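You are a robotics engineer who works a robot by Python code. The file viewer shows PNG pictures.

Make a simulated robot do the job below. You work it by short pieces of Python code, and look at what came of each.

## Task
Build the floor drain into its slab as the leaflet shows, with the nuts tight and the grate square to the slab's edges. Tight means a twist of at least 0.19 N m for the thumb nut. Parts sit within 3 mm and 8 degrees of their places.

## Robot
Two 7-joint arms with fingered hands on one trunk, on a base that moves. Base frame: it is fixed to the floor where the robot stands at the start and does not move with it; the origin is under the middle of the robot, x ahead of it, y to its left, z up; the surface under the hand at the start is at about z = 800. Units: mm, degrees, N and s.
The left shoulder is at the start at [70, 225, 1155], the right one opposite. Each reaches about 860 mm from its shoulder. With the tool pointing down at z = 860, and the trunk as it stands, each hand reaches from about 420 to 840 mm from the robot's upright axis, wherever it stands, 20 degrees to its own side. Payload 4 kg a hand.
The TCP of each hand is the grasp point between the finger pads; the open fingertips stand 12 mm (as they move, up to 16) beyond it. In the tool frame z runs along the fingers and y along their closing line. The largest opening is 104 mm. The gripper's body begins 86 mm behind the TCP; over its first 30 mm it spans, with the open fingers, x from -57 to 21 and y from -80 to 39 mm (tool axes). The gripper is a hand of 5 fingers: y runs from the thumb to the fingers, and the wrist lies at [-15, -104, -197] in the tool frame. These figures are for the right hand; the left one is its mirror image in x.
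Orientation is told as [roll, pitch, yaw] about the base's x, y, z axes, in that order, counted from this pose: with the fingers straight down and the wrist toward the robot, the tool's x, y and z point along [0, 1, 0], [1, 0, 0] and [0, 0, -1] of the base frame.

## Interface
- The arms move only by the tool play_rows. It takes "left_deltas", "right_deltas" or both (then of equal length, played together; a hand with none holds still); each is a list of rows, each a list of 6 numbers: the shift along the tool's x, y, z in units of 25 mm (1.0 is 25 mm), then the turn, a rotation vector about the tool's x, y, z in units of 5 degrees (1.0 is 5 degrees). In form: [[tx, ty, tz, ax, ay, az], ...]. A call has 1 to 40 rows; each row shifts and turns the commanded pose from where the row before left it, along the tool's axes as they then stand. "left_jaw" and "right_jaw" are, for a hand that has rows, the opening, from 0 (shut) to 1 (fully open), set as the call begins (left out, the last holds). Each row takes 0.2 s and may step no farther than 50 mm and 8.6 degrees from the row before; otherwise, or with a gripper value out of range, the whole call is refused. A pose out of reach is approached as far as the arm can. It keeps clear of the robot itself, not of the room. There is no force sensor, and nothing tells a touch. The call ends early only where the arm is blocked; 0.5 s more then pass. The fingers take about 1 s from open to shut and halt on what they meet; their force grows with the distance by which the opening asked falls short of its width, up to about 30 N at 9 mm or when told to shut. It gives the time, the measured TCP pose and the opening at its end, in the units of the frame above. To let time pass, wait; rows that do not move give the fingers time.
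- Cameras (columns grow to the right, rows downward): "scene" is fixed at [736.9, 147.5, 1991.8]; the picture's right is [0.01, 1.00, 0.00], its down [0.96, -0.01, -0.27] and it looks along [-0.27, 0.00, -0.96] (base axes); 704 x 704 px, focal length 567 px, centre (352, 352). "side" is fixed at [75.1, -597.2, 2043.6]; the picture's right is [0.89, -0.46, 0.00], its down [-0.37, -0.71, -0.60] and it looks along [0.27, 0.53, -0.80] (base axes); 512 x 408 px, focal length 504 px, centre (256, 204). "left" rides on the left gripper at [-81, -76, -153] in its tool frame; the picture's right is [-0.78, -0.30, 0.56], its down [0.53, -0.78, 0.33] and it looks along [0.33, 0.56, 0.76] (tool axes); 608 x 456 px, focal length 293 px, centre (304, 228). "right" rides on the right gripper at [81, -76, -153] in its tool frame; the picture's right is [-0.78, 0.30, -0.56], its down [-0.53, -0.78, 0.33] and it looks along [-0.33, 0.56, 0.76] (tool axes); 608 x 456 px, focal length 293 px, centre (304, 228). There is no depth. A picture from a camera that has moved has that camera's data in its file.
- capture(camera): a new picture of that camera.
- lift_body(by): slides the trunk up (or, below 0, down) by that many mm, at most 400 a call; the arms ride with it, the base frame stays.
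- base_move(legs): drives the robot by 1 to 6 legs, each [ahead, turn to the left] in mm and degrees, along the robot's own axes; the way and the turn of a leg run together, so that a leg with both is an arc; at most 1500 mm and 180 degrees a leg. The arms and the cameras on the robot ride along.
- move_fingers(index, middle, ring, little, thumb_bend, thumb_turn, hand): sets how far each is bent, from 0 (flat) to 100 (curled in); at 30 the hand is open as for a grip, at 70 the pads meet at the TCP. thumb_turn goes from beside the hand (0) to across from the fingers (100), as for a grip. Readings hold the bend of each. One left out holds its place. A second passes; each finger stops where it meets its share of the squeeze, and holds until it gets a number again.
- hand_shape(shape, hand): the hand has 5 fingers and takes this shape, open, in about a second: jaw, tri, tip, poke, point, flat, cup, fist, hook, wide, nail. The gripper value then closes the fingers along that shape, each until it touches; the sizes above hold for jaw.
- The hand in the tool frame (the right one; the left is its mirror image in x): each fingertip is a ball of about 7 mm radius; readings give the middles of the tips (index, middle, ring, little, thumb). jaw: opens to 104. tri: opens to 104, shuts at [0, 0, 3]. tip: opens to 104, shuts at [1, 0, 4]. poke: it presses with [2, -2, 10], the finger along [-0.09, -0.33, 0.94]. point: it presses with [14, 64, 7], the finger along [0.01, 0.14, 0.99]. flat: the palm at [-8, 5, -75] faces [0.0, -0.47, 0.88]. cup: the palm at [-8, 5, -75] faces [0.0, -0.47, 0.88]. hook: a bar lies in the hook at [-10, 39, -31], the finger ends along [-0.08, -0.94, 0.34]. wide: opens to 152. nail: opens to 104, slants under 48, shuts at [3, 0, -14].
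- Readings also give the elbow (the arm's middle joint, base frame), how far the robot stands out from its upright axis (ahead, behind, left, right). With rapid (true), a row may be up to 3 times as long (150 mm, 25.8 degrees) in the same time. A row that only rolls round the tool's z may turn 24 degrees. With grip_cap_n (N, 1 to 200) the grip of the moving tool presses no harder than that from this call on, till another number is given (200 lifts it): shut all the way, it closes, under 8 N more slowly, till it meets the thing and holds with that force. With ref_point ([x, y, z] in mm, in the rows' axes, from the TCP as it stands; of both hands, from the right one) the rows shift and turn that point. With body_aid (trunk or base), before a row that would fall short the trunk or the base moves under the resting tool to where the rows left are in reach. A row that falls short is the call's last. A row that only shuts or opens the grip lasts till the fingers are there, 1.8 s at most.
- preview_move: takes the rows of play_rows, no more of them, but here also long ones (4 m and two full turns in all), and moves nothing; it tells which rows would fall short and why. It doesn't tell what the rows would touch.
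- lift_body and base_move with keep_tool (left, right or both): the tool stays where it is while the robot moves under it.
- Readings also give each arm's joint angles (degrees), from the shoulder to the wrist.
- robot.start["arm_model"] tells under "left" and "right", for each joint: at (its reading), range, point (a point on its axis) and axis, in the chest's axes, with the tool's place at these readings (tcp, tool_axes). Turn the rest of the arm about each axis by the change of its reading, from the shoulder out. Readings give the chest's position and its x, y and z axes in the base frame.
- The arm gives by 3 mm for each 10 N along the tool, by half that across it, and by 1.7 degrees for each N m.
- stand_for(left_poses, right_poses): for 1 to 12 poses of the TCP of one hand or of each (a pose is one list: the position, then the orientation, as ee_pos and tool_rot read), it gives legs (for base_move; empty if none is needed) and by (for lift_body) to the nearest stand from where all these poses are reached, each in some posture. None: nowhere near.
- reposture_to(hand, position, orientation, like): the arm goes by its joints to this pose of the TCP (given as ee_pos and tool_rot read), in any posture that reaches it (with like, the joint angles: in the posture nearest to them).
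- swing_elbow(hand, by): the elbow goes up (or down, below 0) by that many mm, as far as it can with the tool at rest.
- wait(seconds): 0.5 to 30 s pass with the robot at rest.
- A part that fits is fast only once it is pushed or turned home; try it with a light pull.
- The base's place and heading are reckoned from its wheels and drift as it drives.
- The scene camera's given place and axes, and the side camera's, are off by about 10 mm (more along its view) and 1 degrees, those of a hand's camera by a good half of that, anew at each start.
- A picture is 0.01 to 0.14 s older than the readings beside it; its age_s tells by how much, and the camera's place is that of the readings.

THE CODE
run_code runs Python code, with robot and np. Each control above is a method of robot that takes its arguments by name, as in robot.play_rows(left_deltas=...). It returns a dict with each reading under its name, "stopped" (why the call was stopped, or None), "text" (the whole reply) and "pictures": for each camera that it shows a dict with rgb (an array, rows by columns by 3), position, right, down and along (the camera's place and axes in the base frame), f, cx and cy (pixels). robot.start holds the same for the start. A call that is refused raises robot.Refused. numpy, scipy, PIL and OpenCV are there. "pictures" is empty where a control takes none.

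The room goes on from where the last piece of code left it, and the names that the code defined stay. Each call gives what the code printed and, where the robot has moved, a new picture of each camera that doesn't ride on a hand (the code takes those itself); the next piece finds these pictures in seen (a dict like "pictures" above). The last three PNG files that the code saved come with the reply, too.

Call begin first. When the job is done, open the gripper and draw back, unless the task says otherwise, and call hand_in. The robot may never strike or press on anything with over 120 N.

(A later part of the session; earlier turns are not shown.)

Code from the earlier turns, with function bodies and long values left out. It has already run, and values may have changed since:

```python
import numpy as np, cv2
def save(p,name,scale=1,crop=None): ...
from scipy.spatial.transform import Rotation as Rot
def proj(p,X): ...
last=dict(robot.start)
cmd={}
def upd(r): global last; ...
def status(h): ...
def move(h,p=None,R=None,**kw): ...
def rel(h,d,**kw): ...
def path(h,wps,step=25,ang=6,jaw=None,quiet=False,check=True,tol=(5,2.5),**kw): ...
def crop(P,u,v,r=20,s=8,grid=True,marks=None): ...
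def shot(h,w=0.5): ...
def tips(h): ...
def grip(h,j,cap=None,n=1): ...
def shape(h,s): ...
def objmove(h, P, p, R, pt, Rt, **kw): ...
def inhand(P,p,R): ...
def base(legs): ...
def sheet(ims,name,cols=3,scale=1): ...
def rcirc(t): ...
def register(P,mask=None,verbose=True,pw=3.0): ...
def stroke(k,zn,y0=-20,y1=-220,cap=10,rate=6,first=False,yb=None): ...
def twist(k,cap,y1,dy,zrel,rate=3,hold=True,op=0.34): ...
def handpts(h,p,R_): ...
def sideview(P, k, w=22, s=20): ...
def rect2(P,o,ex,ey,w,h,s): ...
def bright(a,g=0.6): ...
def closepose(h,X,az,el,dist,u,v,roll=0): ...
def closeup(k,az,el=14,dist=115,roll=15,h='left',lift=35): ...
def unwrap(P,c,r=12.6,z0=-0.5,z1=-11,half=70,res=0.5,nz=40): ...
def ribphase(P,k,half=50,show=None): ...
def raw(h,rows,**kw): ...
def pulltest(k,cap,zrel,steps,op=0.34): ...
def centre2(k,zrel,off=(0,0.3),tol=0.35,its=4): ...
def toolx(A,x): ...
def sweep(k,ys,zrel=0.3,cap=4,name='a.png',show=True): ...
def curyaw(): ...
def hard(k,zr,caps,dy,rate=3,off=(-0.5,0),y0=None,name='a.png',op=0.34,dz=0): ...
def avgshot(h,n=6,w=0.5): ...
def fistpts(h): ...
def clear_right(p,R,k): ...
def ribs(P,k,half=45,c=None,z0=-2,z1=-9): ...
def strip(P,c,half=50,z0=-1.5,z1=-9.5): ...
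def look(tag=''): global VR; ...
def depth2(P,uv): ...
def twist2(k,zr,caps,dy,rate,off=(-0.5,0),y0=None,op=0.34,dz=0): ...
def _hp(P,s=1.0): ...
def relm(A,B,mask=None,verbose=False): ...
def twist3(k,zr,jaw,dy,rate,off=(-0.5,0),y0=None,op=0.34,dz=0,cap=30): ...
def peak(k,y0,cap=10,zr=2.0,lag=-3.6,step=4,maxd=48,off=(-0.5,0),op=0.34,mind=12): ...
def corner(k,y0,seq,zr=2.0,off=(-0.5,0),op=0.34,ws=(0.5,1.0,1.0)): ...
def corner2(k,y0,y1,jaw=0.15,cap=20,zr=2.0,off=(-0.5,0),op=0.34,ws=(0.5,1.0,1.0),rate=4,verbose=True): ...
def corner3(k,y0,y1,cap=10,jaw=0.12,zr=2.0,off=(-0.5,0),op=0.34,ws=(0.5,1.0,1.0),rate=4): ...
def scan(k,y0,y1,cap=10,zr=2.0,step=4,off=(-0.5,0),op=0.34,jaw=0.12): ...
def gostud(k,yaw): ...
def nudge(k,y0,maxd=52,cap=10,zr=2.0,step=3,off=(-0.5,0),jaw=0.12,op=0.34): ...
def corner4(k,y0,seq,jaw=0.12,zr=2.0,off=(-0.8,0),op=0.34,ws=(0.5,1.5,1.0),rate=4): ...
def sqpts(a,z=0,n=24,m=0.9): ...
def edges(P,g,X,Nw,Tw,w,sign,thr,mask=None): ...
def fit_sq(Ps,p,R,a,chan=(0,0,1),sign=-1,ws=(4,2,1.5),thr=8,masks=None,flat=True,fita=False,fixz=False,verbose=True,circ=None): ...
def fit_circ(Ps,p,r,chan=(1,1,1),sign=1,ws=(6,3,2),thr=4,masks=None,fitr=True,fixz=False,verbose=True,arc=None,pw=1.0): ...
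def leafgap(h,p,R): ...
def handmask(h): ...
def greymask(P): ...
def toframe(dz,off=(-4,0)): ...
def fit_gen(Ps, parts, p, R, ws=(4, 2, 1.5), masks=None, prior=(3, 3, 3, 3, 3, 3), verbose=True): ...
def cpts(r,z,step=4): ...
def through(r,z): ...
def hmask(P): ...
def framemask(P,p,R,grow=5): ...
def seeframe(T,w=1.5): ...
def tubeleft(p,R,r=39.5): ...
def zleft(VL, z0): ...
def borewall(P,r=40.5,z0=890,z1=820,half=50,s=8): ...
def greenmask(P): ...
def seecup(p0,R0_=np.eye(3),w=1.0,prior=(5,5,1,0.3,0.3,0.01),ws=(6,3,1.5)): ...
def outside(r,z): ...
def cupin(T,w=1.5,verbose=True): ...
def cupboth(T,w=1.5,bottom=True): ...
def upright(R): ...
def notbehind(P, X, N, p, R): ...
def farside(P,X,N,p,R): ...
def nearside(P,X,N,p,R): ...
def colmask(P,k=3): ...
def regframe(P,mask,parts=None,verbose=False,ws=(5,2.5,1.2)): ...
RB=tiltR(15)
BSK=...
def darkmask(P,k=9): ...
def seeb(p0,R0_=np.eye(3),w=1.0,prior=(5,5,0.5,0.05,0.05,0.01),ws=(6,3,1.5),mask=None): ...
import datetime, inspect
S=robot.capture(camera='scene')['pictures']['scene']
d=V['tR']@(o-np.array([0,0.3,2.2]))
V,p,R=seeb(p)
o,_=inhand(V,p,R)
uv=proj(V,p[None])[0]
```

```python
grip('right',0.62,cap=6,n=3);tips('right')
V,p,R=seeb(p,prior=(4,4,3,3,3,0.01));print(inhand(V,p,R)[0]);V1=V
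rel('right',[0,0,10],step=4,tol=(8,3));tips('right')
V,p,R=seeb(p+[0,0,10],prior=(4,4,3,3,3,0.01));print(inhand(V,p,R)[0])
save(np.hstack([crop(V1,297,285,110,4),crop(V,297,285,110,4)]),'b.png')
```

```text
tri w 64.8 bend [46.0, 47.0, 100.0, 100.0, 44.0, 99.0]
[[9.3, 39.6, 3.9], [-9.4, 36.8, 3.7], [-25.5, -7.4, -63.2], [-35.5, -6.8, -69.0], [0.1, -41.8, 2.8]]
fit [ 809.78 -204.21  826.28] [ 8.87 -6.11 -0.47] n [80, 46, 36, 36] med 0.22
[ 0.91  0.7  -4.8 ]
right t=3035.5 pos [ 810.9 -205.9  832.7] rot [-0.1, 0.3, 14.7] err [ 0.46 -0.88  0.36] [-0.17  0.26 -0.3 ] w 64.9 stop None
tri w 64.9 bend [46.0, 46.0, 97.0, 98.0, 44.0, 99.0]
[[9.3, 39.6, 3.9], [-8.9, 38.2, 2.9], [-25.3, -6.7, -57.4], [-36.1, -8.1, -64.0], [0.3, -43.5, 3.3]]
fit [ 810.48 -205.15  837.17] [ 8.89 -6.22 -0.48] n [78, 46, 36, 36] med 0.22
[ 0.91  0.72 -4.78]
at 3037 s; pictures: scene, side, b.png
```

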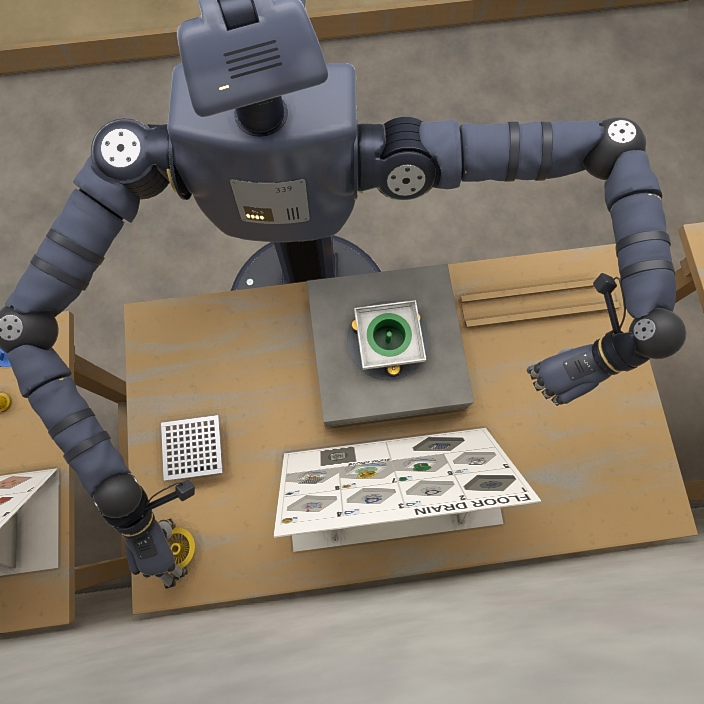

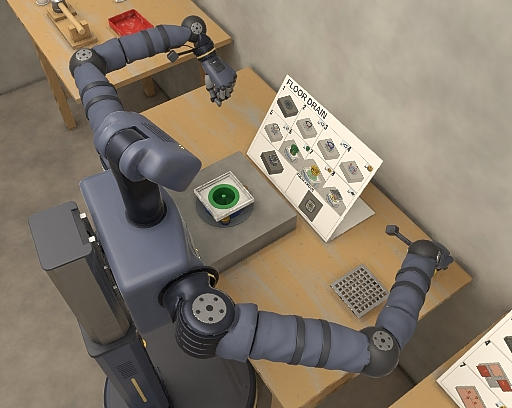

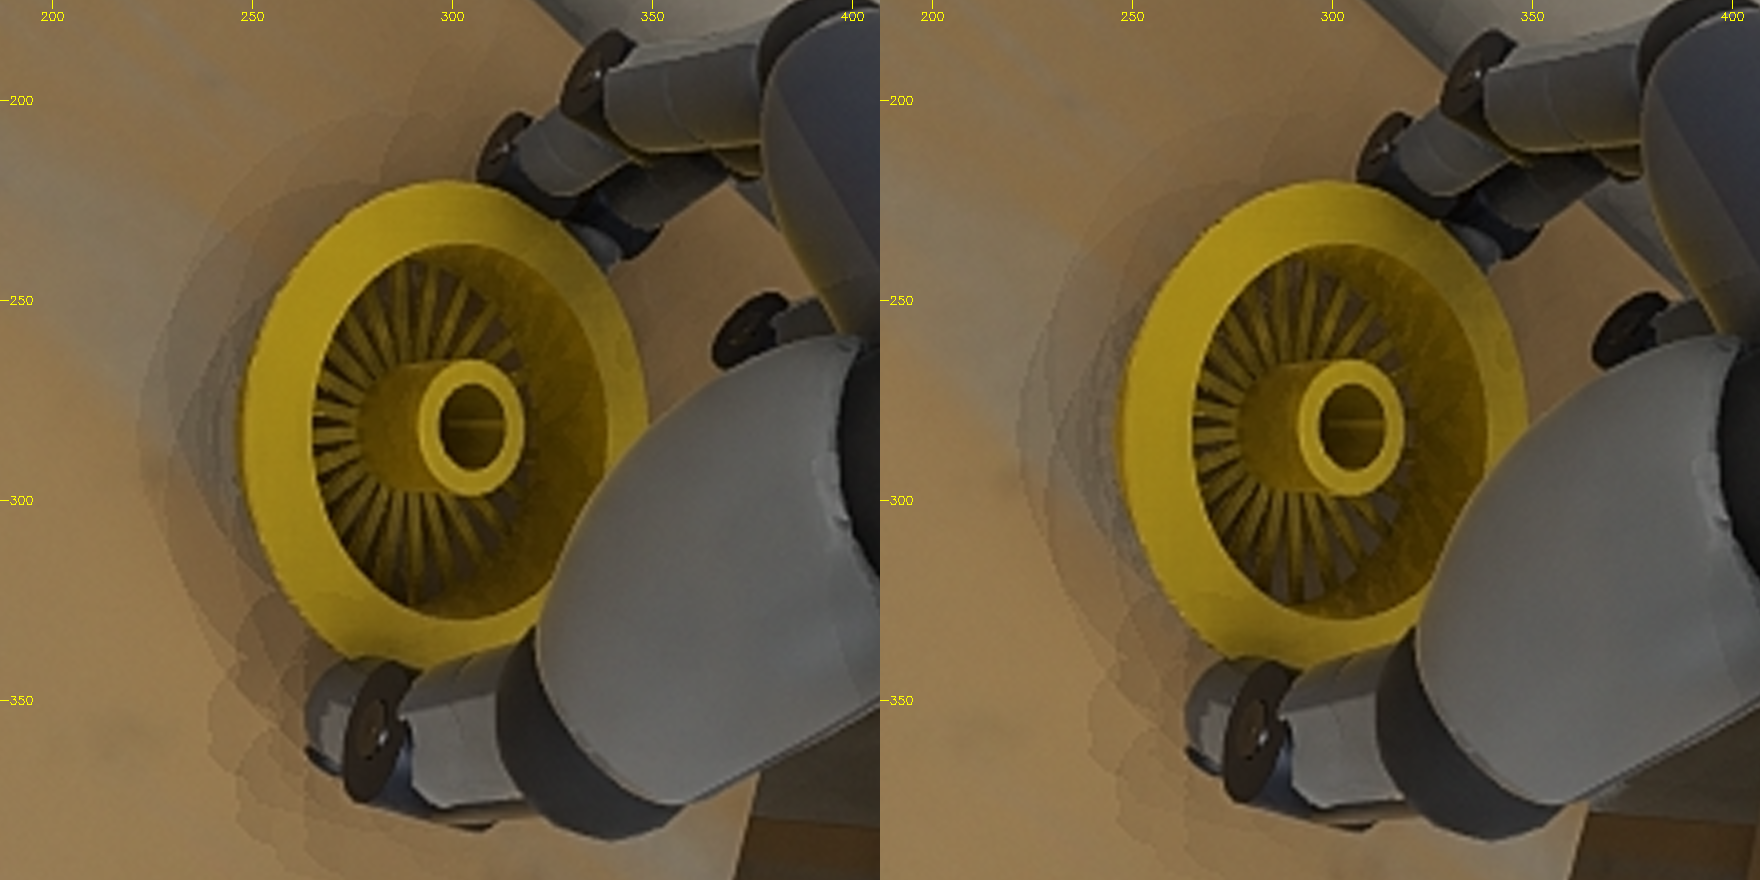

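```python
rel('right',[0,0,-11],step=4,tol=(8,3))
grip('right',0.70,n=3);tips('right')
V,p,R=seeb(p-[0,0,13],prior=(4,4,3,5,5,0.01));print(inhand(V,p,R)[0]);V1=V
grip('right',0.78,n=3);tips('right')
V,p,R=seeb(np.array([810.2,-205.2,820.3]),prior=(4,4,3,5,5,0.01));print(inhand(V,p,R)[0]);V2=V
grip('right',0.84,n=3);tips('right')
V,p,R=seeb(np.array([810.2,-205.2,820.3]),prior=(4,4,3,5,5,0.01));print(inhand(V,p,R)[0])
sheet([crop(v,297,285,100,3) for v in (V1,V2,V)],'b.png')
```

```text
right t=3037.4 pos [ 809.8 -205.9  821. ] rot [-0.1, 0.3, 14.7] err [-0.64 -0.88 -0.34] [-0.17  0.26 -0.3 ] w 64.9 stop None
tri w 72.4 bend [41.0, 43.0, 97.0, 98.0, 42.0, 99.0]
[[10.0, 45.0, 3.8], [-8.8, 43.0, 3.0], [-25.3, -6.7, -57.4], [-36.1, -8.1, -64.0], [0.2, -45.1, 3.2]]
fit [ 808.65 -201.79  820.2 ] [0.13 0.22 0.  ] n [88, 51, 36, 36] med 0.12
[3.87 0.11 1.47]
tri w 79.4 bend [39.0, 40.0, 95.0, 96.0, 39.0, 99.0]
[[9.5, 47.3, 3.7], [-9.1, 47.0, 3.4], [-24.6, -7.2, -54.4], [-36.8, -7.9, -62.3], [0.0, -48.0, 3.1]]
fit [ 808.46 -201.73  820.16] [-0.16 -0.36  0.  ] n [90, 54, 36, 36] med 0.22
[ 3.98 -0.05  1.52]
tri w 85.0 bend [37.0, 37.0, 95.0, 96.0, 37.0, 98.0]
[[7.9, 50.5, 4.3], [-8.7, 50.8, 3.2], [-24.6, -7.2, -54.4], [-36.8, -7.9, -62.3], [-0.4, -52.3, 3.2]]
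fit [ 808.44 -201.72  820.21] [-0.07 -0.38  0.  ] n [86, 58, 36, 36] med 0.03
[ 3.99 -0.08  1.47]
at 3044 s; pictures: scene, side, b.png
```

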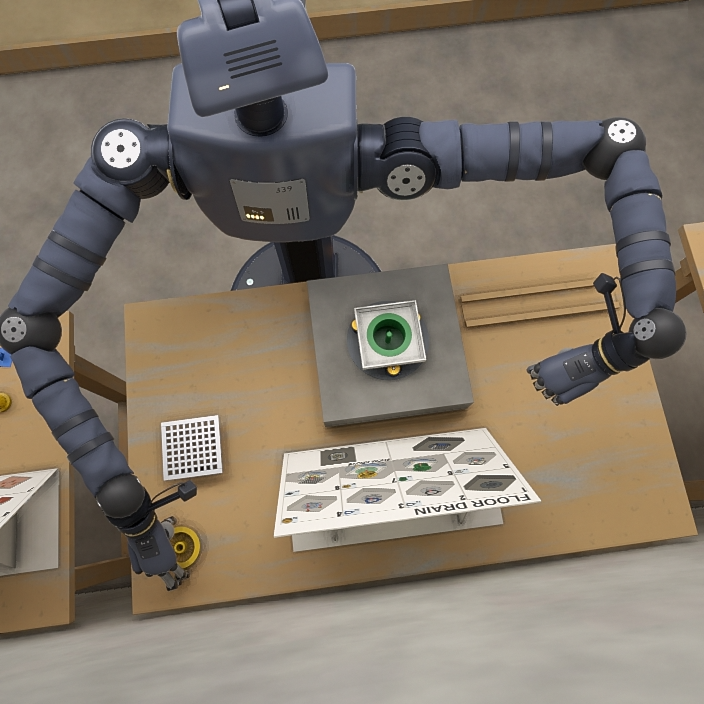

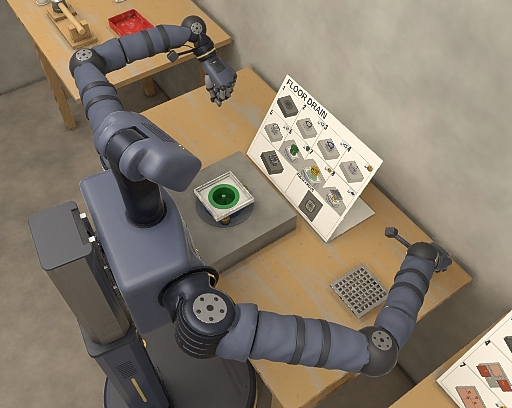

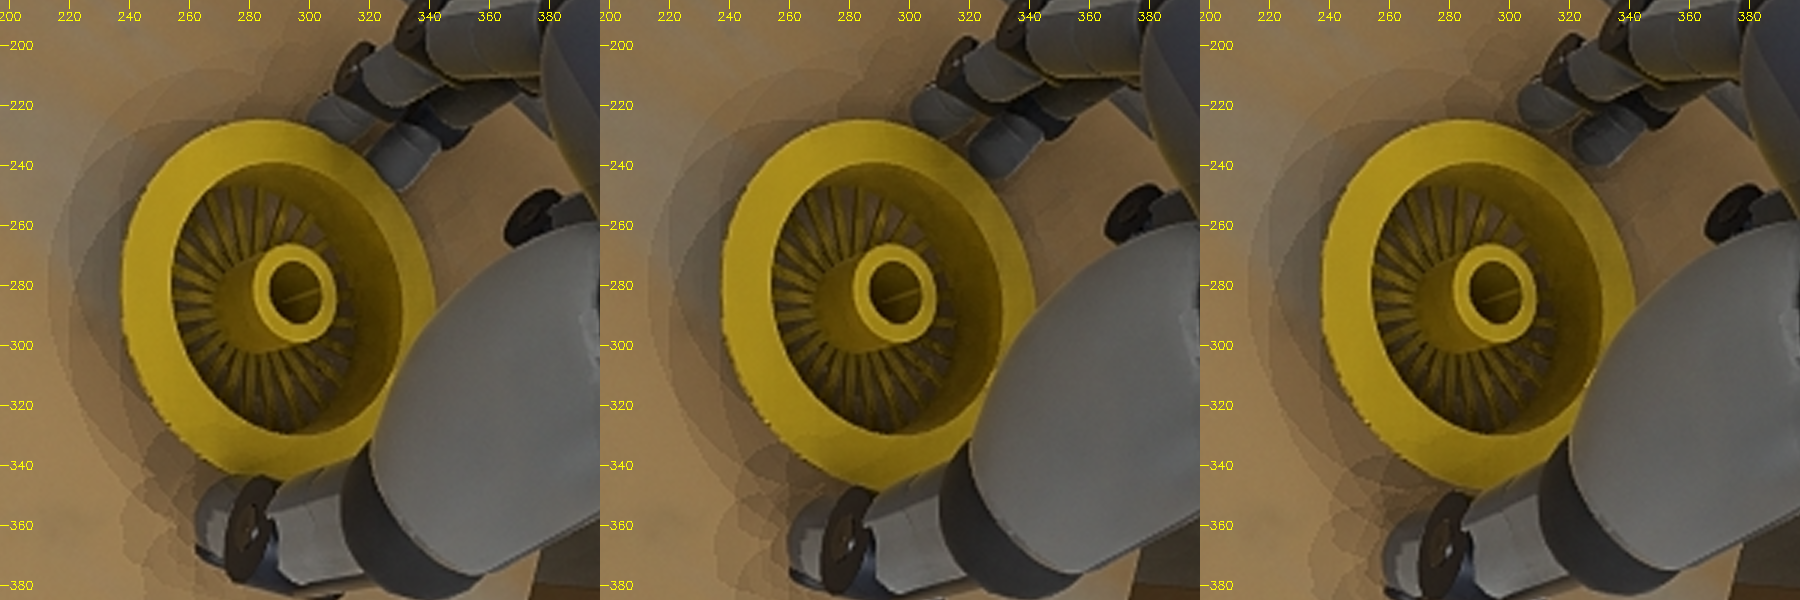

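```python
def centre_b(tgt,p,n=3,tolv=0.7):
    for i in range(n):
        V,p,R=seeb(p);o,_=inhand(V,p,R);print('in hand',o)
        e=o-np.array(tgt)
        if np.abs(e).max()<tolv: break
        if i<n-1: rel('right',V['tR']@e,step=5,tol=(8,3),quiet=True)
    return V,p,R
V,p,R=centre_b([0,0,4.2],p,4)
grip('right',0.74,cap=5,n=3);tips('right')
V,p,R=seeb(p,prior=(4,4,3,3,3,0.01));print(inhand(V,p,R)[0]);V1=V
grip('right',0.68,cap=5,n=3);tips('right')
V,p,R=seeb(p,prior=(4,4,3,3,3,0.01));print(inhand(V,p,R)[0]);V2=V
sheet([crop(v,297,285,100,4) for v in (V1,V2)],'b.png',2)
```

```text
fit [ 808.28 -201.62  820.51] [-0.   -0.01  0.  ] n [85, 57, 36, 36] med 0.01
in hand [ 4.13 -0.2   1.17]
fit [ 808.14 -200.14  820.21] [-0.01 -0.01  0.  ] n [80, 58, 36, 36] med 0.24
in hand [0.07 0.05 3.3 ]
fit [ 807.59 -200.29  819.61] [-0.   -0.01  0.  ] n [82, 60, 36, 36] med 0.01
in hand [ 0.04 -0.13  4.16]
tri w 78.1 bend [40.0, 41.0, 95.0, 96.0, 40.0, 99.0]
[[8.0, 44.5, 3.0], [-9.5, 44.6, 3.8], [-24.6, -7.2, -54.4], [-35.9, -9.3, -61.0], [0.2, -47.7, 3.2]]
fit [ 807.97 -200.28  819.06] [-0.05 -0.49  0.  ] n [82, 50, 36, 36] med 0.01
[-0.06  0.29  4.65]
tri w 70.7 bend [42.0, 43.0, 100.0, 100.0, 44.0, 99.0]
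[[9.4, 43.1, 4.2], [-8.7, 43.6, 4.1], [-24.9, -7.2, -61.8], [-36.6, -7.3, -68.1], [-0.2, -42.7, 2.7]]
fit [ 807.3  -199.23  819.16] [-0.02 -0.59  0.  ] n [86, 48, 36, 36] med 0.02
[ 1.11 -0.03  4.49]
at 3053 s; pictures: scene, side, b.png
```

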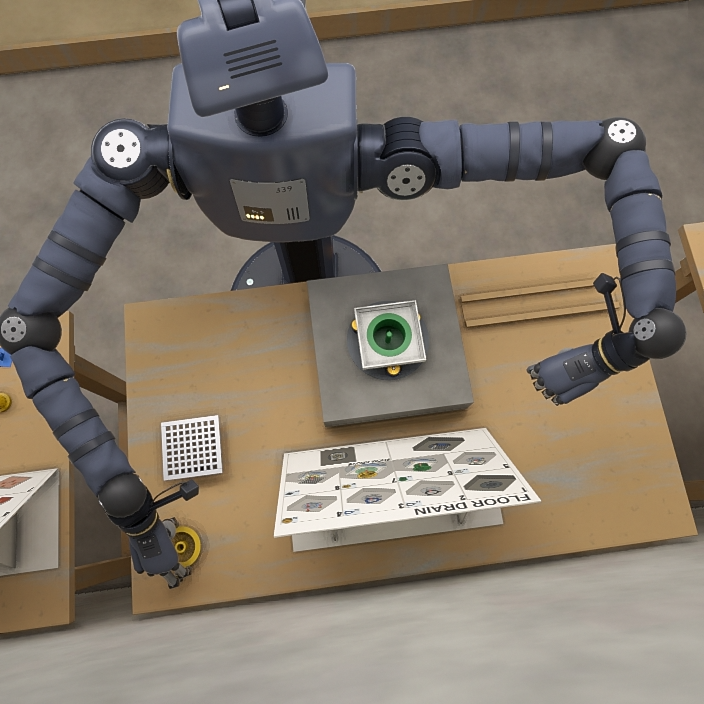

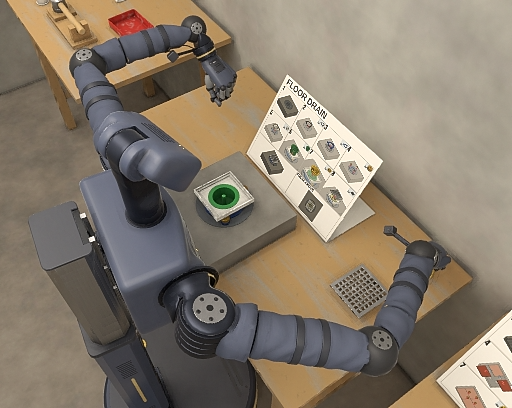

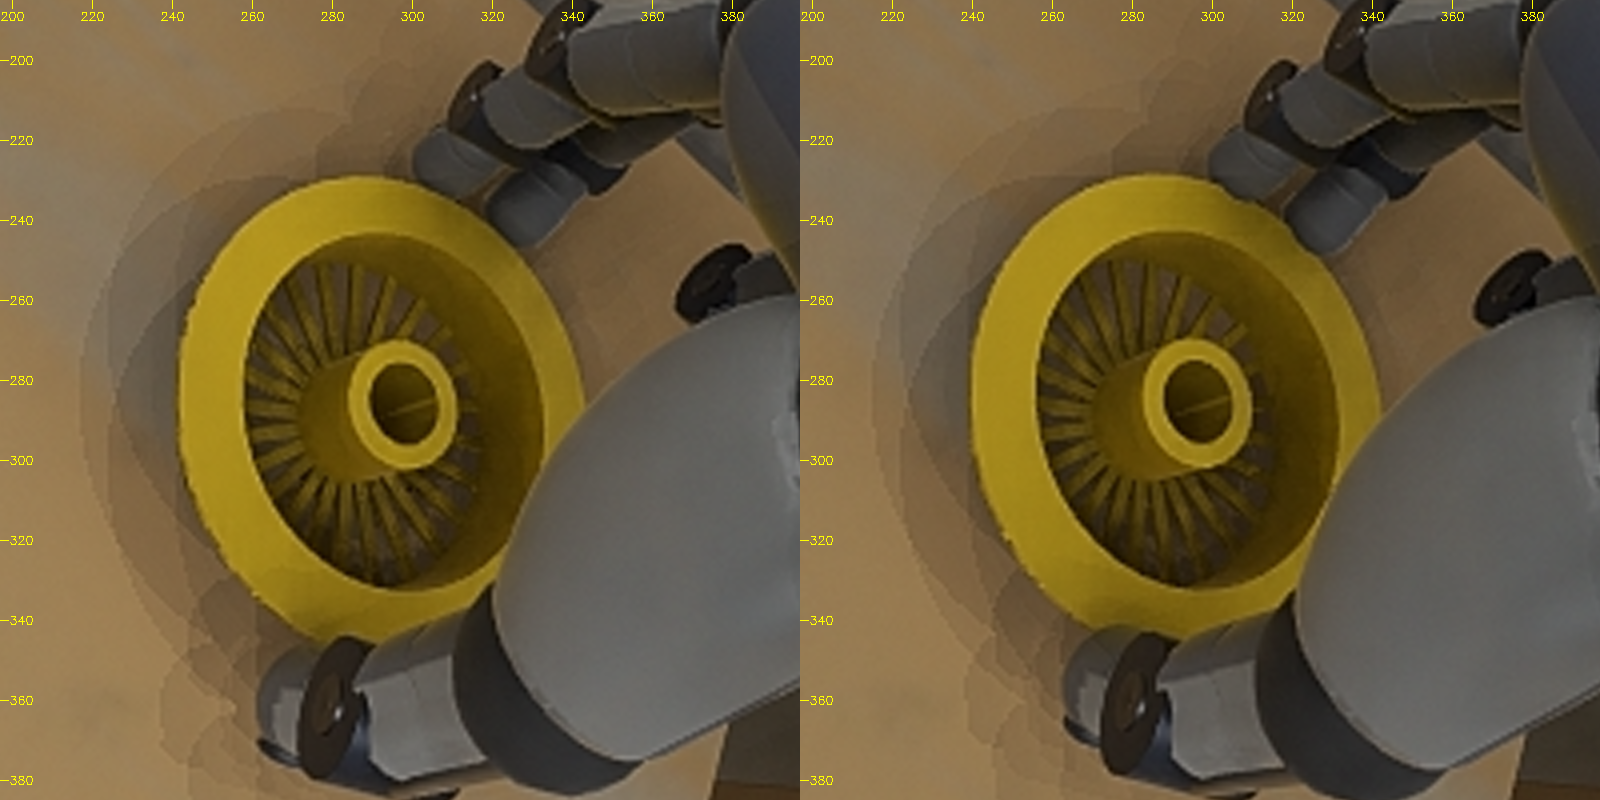

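```python
rel('right',[0,0,8],step=2,tol=(8,3));tips('right')
V,p,R=seeb(p+[0,0,4],prior=(4,4,5,3,3,0.01),ws=(8,4,1.5));print(inhand(V,p,R)[0])
sheet([crop(v,297,285,100,4) for v in (V2,V)],'b.png',2)
```

```text
right t=3054.1 pos [ 810.7 -200.2  833.4] rot [-0.1, 0.3, 14.7] err [1.46 0.78 0.13] [-0.17  0.26 -0.3 ] w 69.4 stop None
tri w 69.4 bend [42.0, 43.0, 95.0, 96.0, 44.0, 99.0]
[[8.9, 43.1, 3.8], [-8.7, 43.6, 4.1], [-25.2, -6.3, -55.6], [-35.4, -7.5, -62.1], [0.2, -43.4, 3.9]]
fit [ 807.59 -199.59  819.35] [-0.08 -0.48  0.  ] n [90, 61, 36, 36] med 0.23
[ 1.57 -1.57 14.  ]
at 3055 s; pictures: scene, side, b.png
```

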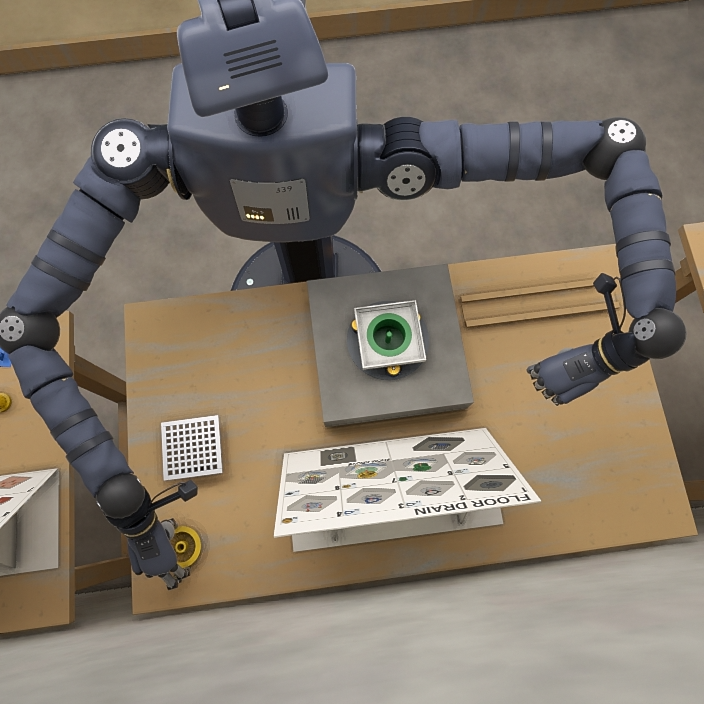

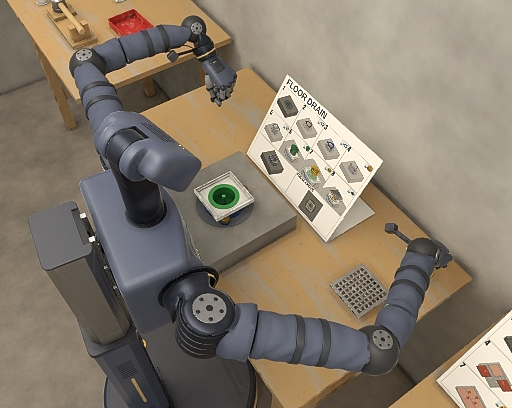

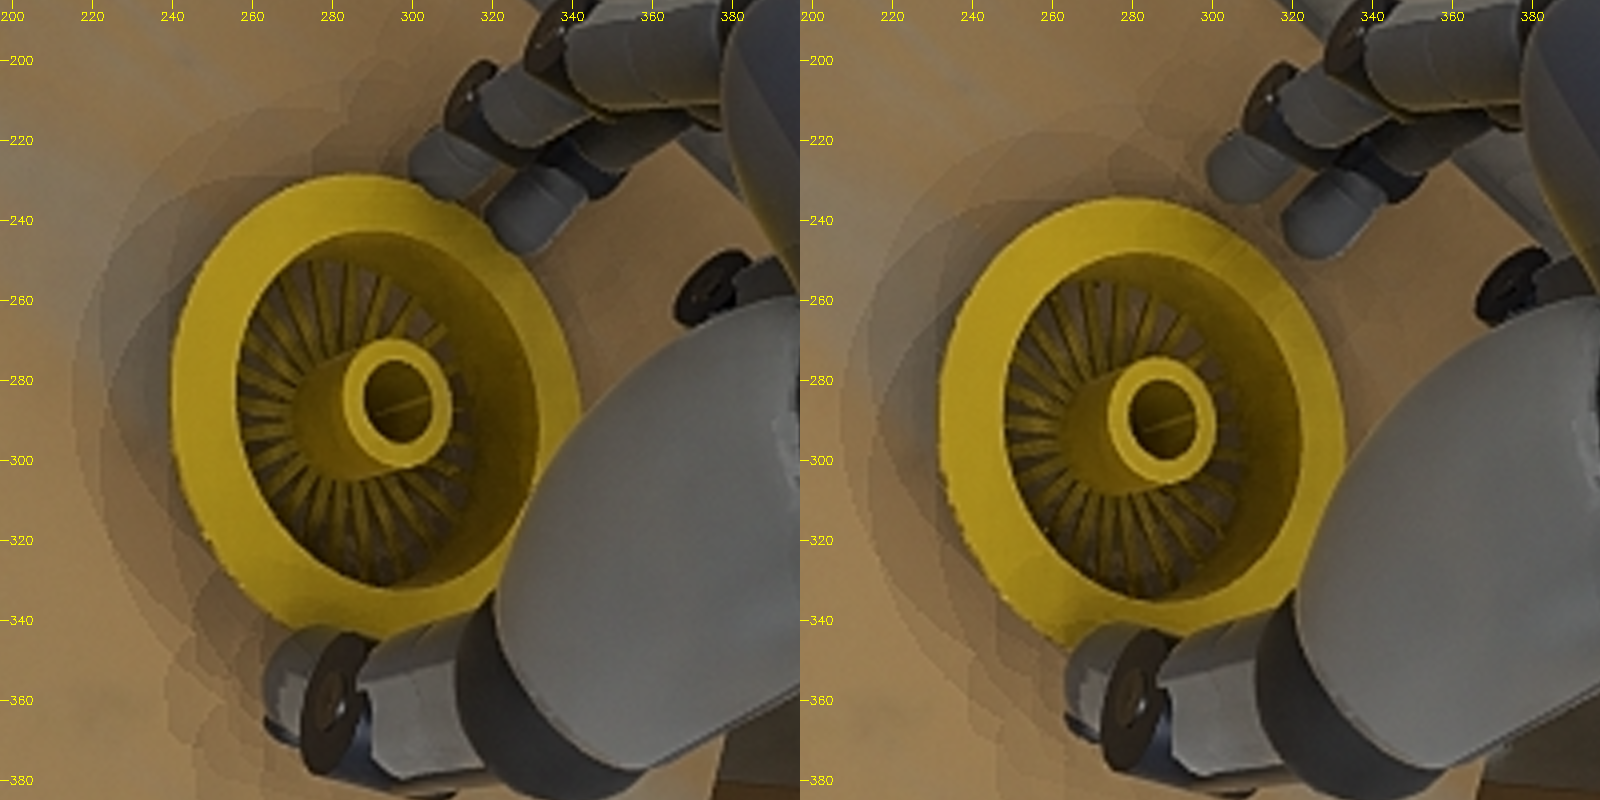

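```python
grip('right',0.85,n=2)
V,p,R=centre_b([0,0,2.8],p,5,0.5)
ims=[]
for j in (0.73,0.68,0.645):
    grip('right',j,cap=6,n=3);tips('right')
    V,p,R=seeb(p,R,prior=(4,4,3,3,3,0.01));print(inhand(V,p,R)[0]);ims.append(crop(V,297,285,75,4))
sheet(ims,'b.png',3)
```

```text
fit [ 807.45 -199.45  819.66] [-0.   -0.02  0.  ] n [90, 64, 36, 36] med 0.24
in hand [ 1.73 -1.66 13.69]
fit [ 807.57 -198.85  819.87] [-0.01 -0.02  0.  ] n [76, 55, 36, 36] med 0.2
in hand [-0.35  0.64  1.55]
fit [ 807.51 -198.87  820.01] [-0.   -0.01  0.  ] n [79, 57, 36, 36] med 0.02
in hand [0.59 0.74 2.44]
fit [ 807.74 -199.66  819.93] [-0.01 -0.01  0.  ] n [79, 58, 36, 36] med 0.24
in hand [-0.17 -0.67  3.23]
fit [ 807.76 -199.7   820.6 ] [-0.01 -0.01  0.  ] n [79, 57, 36, 36] med 0.24
in hand [0.36 0.31 2.96]
tri w 74.5 bend [41.0, 41.0, 95.0, 96.0, 42.0, 99.0]
[[9.4, 44.3, 4.5], [-8.1, 44.5, 4.2], [-25.2, -6.3, -55.6], [-35.4, -7.5, -62.1], [0.4, -45.7, 2.8]]
fit [ 807.87 -199.66  820.3 ] [-0.25 -0.36  0.  ] n [81, 49, 36, 36] med 0.14
[0.26 0.39 3.32]
tri w 69.9 bend [42.0, 42.0, 98.0, 99.0, 44.0, 99.0]
[[7.6, 43.0, 4.1], [-8.9, 44.3, 4.0], [-24.7, -5.4, -59.8], [-36.5, -7.1, -66.4], [0.1, -42.7, 2.2]]
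fit [ 807.83 -198.93  820.28] [-0.29 -0.52  0.  ] n [83, 47, 36, 36] med 0.01
[1.01 0.64 3.62]
tri w 69.6 bend [42.0, 43.0, 100.0, 100.0, 44.0, 99.0]
[[9.2, 43.3, 4.3], [-9.2, 43.1, 4.6], [-25.1, -4.1, -64.8], [-36.4, -5.0, -70.5], [0.1, -42.7, 2.2]]
fit [ 807.65 -198.86  820.55] [-0.08 -1.05 -0.  ] n [83, 47, 36, 36] med 0.23
[1.08 0.47 3.43]
at 3070 s; pictures: scene, side, b.png
```

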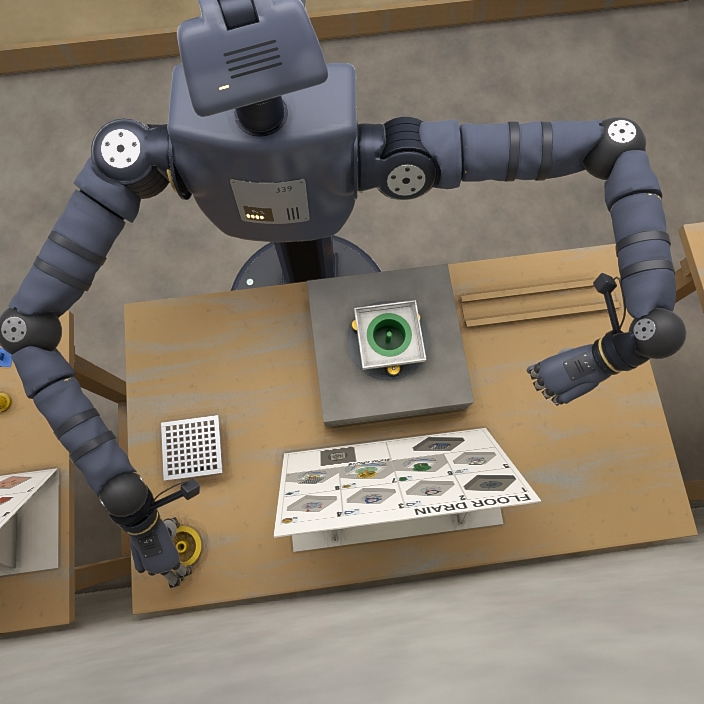

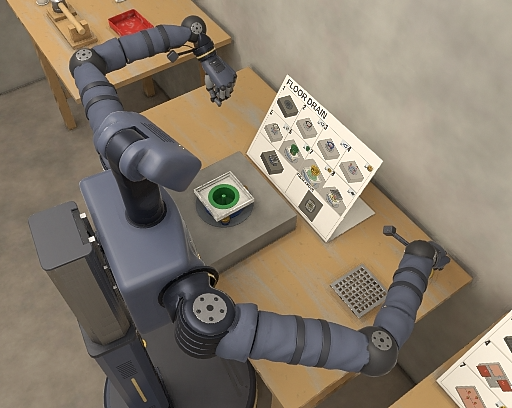

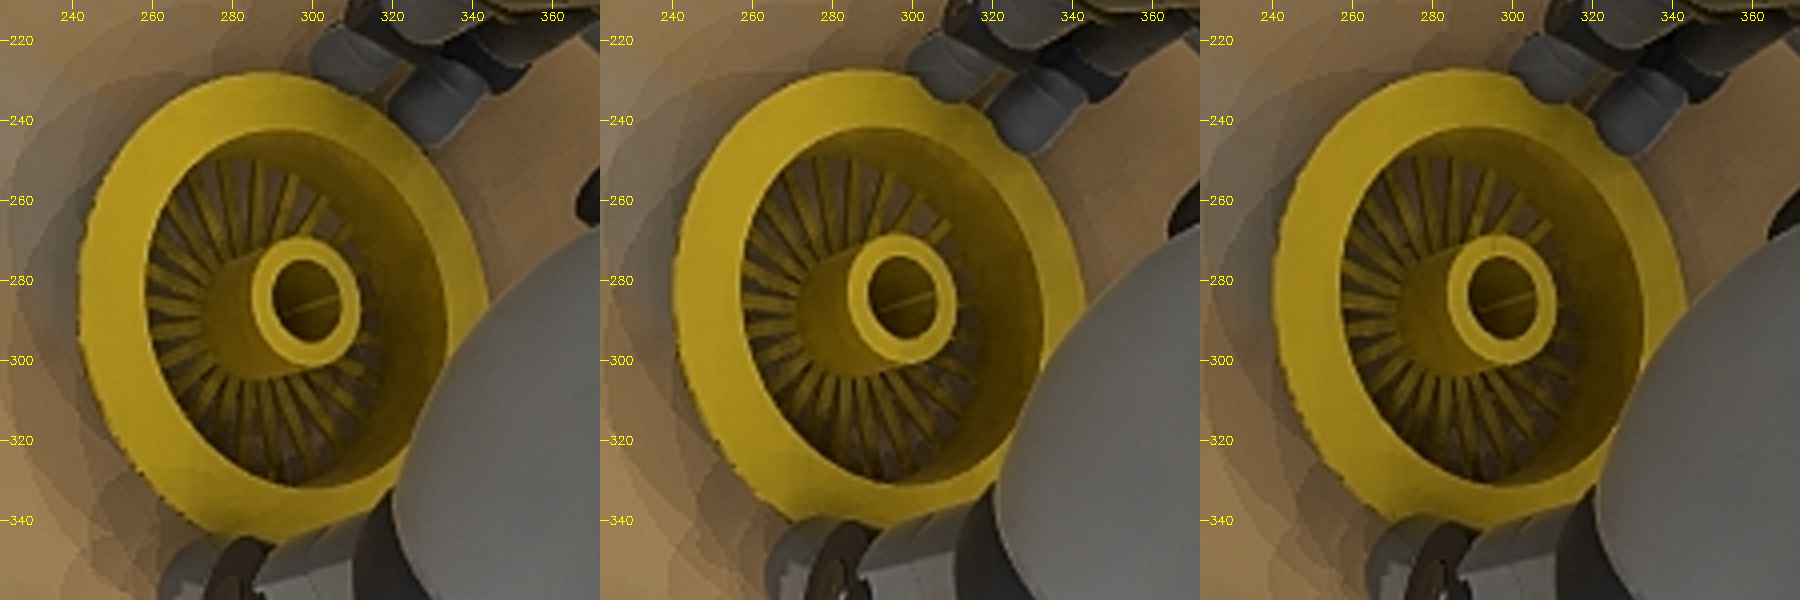

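```python
V2=V
rel('right',[0,0,8],step=2,tol=(8,3));tips('right')
V,p,R=seeb(p+[0,0,4],prior=(4,4,5,3,3,0.01),ws=(8,4,1.5));print(inhand(V,p,R)[0])
sheet([crop(v,297,285,100,4) for v in (V2,V)],'b.png',2)
```

```text
right t=3070.9 pos [ 807.5 -199.7  829.9] rot [-0.1, 0.3, 14.7] err [-0.35 -0.2  -1.66] [-0.17  0.26 -0.3 ] w 62.3 stop None
tri w 62.3 bend [45.0, 45.0, 99.0, 100.0, 47.0, 99.0]
[[8.7, 39.6, 3.9], [-9.2, 39.7, 4.4], [-25.3, -6.2, -61.2], [-36.7, -7.0, -66.2], [1.6, -37.3, 2.7]]
fit [ 802.71 -199.92  823.69] [-0.03 -6.63  0.  ] n [76, 47, 36, 36] med 0.11
[ 1.13 -4.29  6.8 ]
at 3072 s; pictures: scene, side, b.png
```

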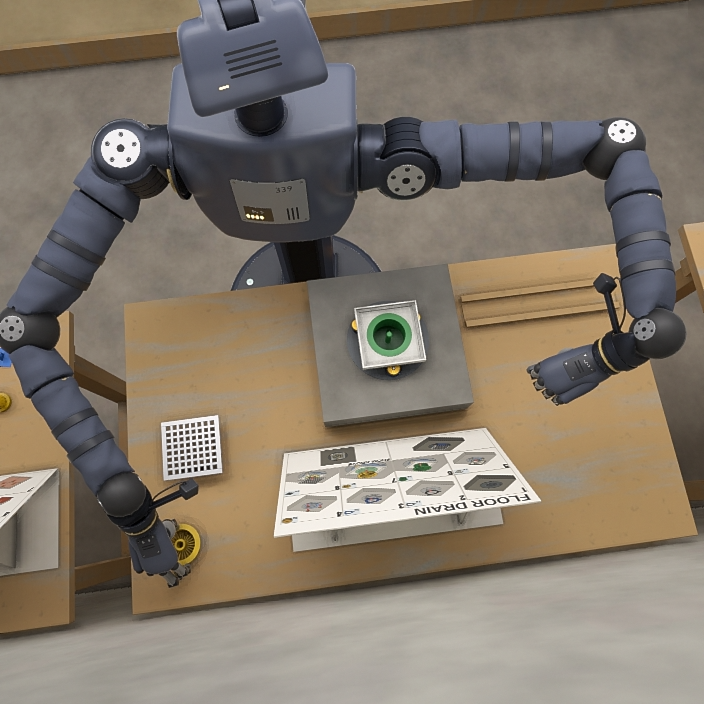

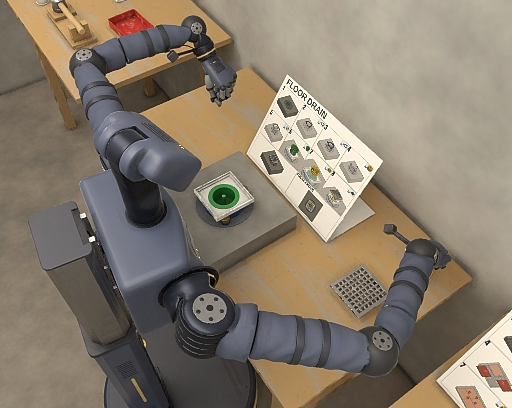

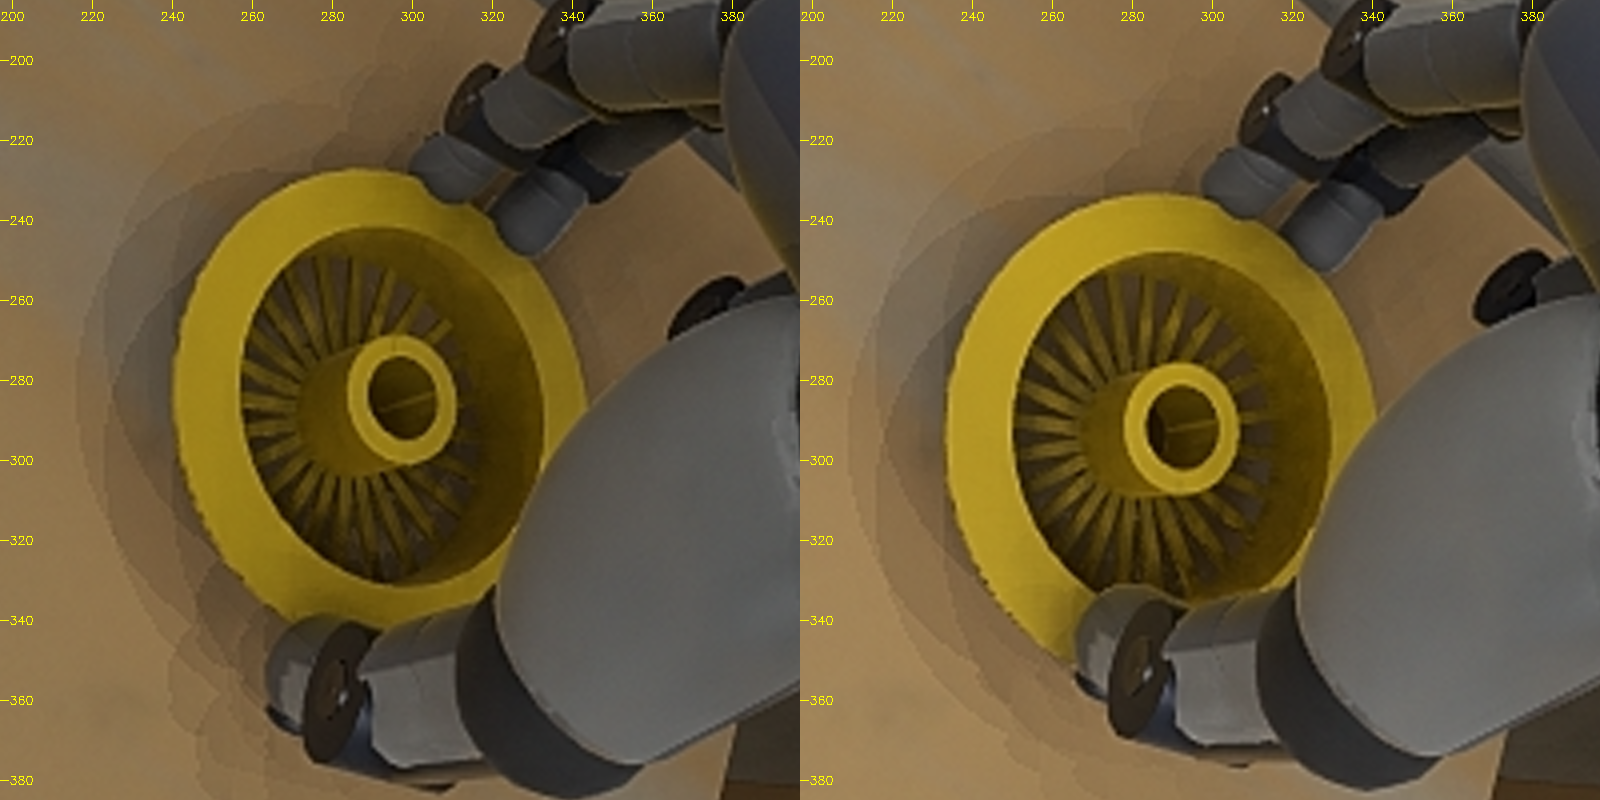

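```python
grip('right',0.68,n=3)
grip('right',0.86,n=3)
RB2=RB@Rot.from_euler('x',-1.6,degrees=True).as_matrix()
print('thumb z, finger z',(RB2@[0,-43,2.3])[2],(RB2@[0,43,4.2])[2])
move('right',cmd['right'][0],RB2,tol=(8,3))
V,p,R=seeb(np.array([806,-200,820]),ws=(10,6,3,1.5))
V,p,R=centre_b([0,0,2.0],p,6,0.45)
print(inhand(V,p,R))
save(crop(V,297,285,100,4),'b.png')
```

```text
thumb z, finger z -3.4997337297062767 -2.997732018056027
right t=3075.2 pos [ 806.9 -198.8  830.9] rot [0.0, -1.4, 14.6] err [-0.95  0.7  -0.66] [-0.05  0.19 -0.4 ] w 88.8 stop None
fit [ 803.01 -198.95  819.93] [-0.   -0.01  0.  ] n [90, 61, 36, 36] med 0.24
fit [ 803.02 -198.91  819.94] [-0.   -0.01  0.  ] n [90, 61, 36, 36] med 0.24
in hand [ 0.56 -3.33 10.95]
fit [ 803.32 -199.64  819.14] [-0.   -0.01  0.  ] n [76, 58, 36, 36] med 0.22
in hand [ 0.45 -0.6   1.74]
fit [ 803.25 -199.32  820.27] [-0.01 -0.02  0.  ] n [77, 58, 36, 36] med 0.23
in hand [0.02 0.11 2.44]
(array([0.02, 0.11, 2.44]), array([[-0.25,  0.97,  0.  ],
       [ 0.97,  0.25,  0.03],
       [ 0.02,  0.01, -1.  ]]))
at 3080 s; pictures: scene, side, b.png
```

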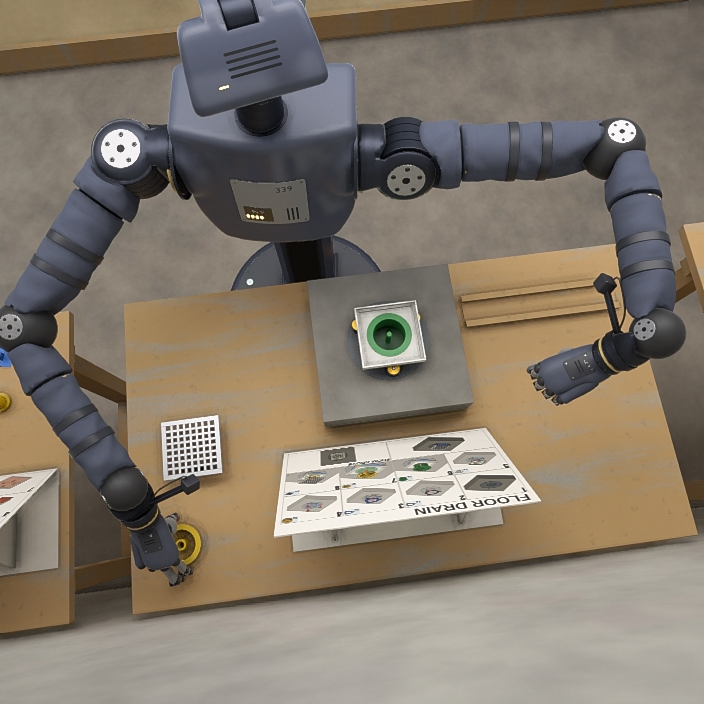

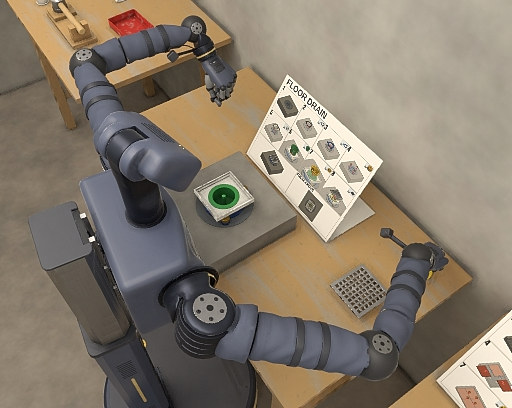

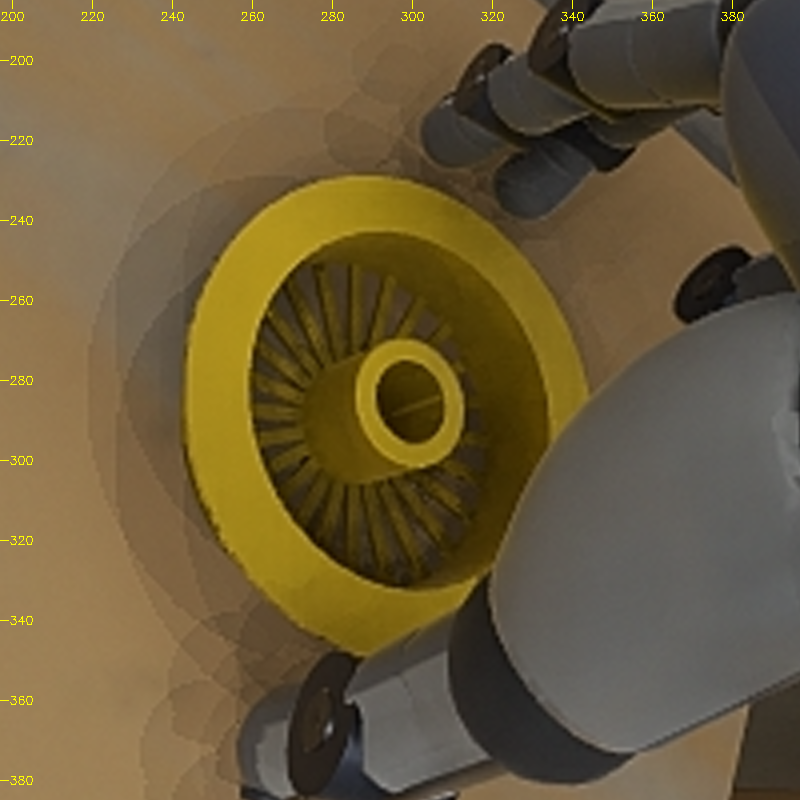

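```python
def bstate(p,R,**kw):
    V,p,R=seeb(p,R,prior=(4,4,4,4,4,0.01),**kw);o,Rh=inhand(V,p,R)
    n=Rh[:,2];zf=lambda x,y:o[2]-(n[0]*(x-o[0])+n[1]*(y-o[1]))/n[2]
    print('  in hand',o,'flange z at index/middle/thumb',np.round([zf(8,38),zf(-8,38),zf(0,-39)],2),'w',last['right_grip_width'])
    return V,p,R
ims=[]
for j in (0.73,0.655):
    grip('right',j,cap=4,n=3);tips('right')
    V,p,R=bstate(p,R)
ims.append(crop(V,297,285,75,4))
rel('right',[0,0,6],step=2,tol=(8,3));tips('right')
V,p,R=bstate(p+[0,0,4],R,ws=(8,4,1.5));ims.append(crop(V,297,285,75,4))
upd(robot.wait(seconds=8))
V,p,R=bstate(p,R,ws=(8,4,1.5));ims.append(crop(V,297,285,75,4))
sheet(ims,'b.png',3)
```

```text
tri w 75.8 bend [41.0, 41.0, 95.0, 96.0, 41.0, 99.0]
[[9.0, 44.6, 3.8], [-9.3, 45.3, 3.3], [-24.7, -6.7, -55.5], [-35.1, -8.2, -62.6], [0.5, -45.7, 3.6]]
fit [ 803.65 -199.55  819.82] [-0.04 -0.65  0.  ] n [79, 48, 36, 36] med 0.23
  in hand [-0.31  0.42  2.9 ] flange z at index/middle/thumb [3.5  3.44 2.31] w 75.8
tri w 70.6 bend [43.0, 42.0, 99.0, 100.0, 43.0, 99.0]
[[8.7, 41.8, 3.8], [-9.6, 43.7, 3.2], [-25.1, -6.1, -61.4], [-35.4, -6.6, -67.2], [0.7, -44.5, 3.7]]
fit [ 803.08 -199.25  819.87] [ 0.01 -0.55 -0.  ] n [81, 47, 36, 36] med 0.22
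  in hand [ 0.13 -0.04  2.74] flange z at index/middle/thumb [3.39 3.35 2.09] w 70.3
right t=3085.8 pos [ 803.6 -199.2  828.2] rot [0.0, -1.4, 14.6] err [-0.4   0.26 -0.58] [-0.05  0.19 -0.4 ] w 70.2 stop None
tri w 70.2 bend [43.0, 42.0, 99.0, 100.0, 43.0, 99.0]
[[8.7, 41.8, 3.8], [-9.6, 43.7, 3.2], [-25.0, -5.4, -62.0], [-35.4, -6.6, -67.2], [0.7, -44.5, 3.7]]
fit [ 802.45 -199.1   825.73] [ 0.75 -0.19 -0.01] n [81, 47, 36, 36] med 0.23
  in hand [ 0.18 -0.11  2.61] flange z at index/middle/thumb [3.23 3.43 1.88] w 70.2
fit [ 802.39 -198.46  825.33] [-1.55 -0.6   0.01] n [81, 47, 36, 36] med 0.06
  in hand [ 0.81 -0.02  3.01] flange z at index/middle/thumb [4.05 3.6  2.12] w 71.7
at 3096 s; pictures: scene, side, b.png
```

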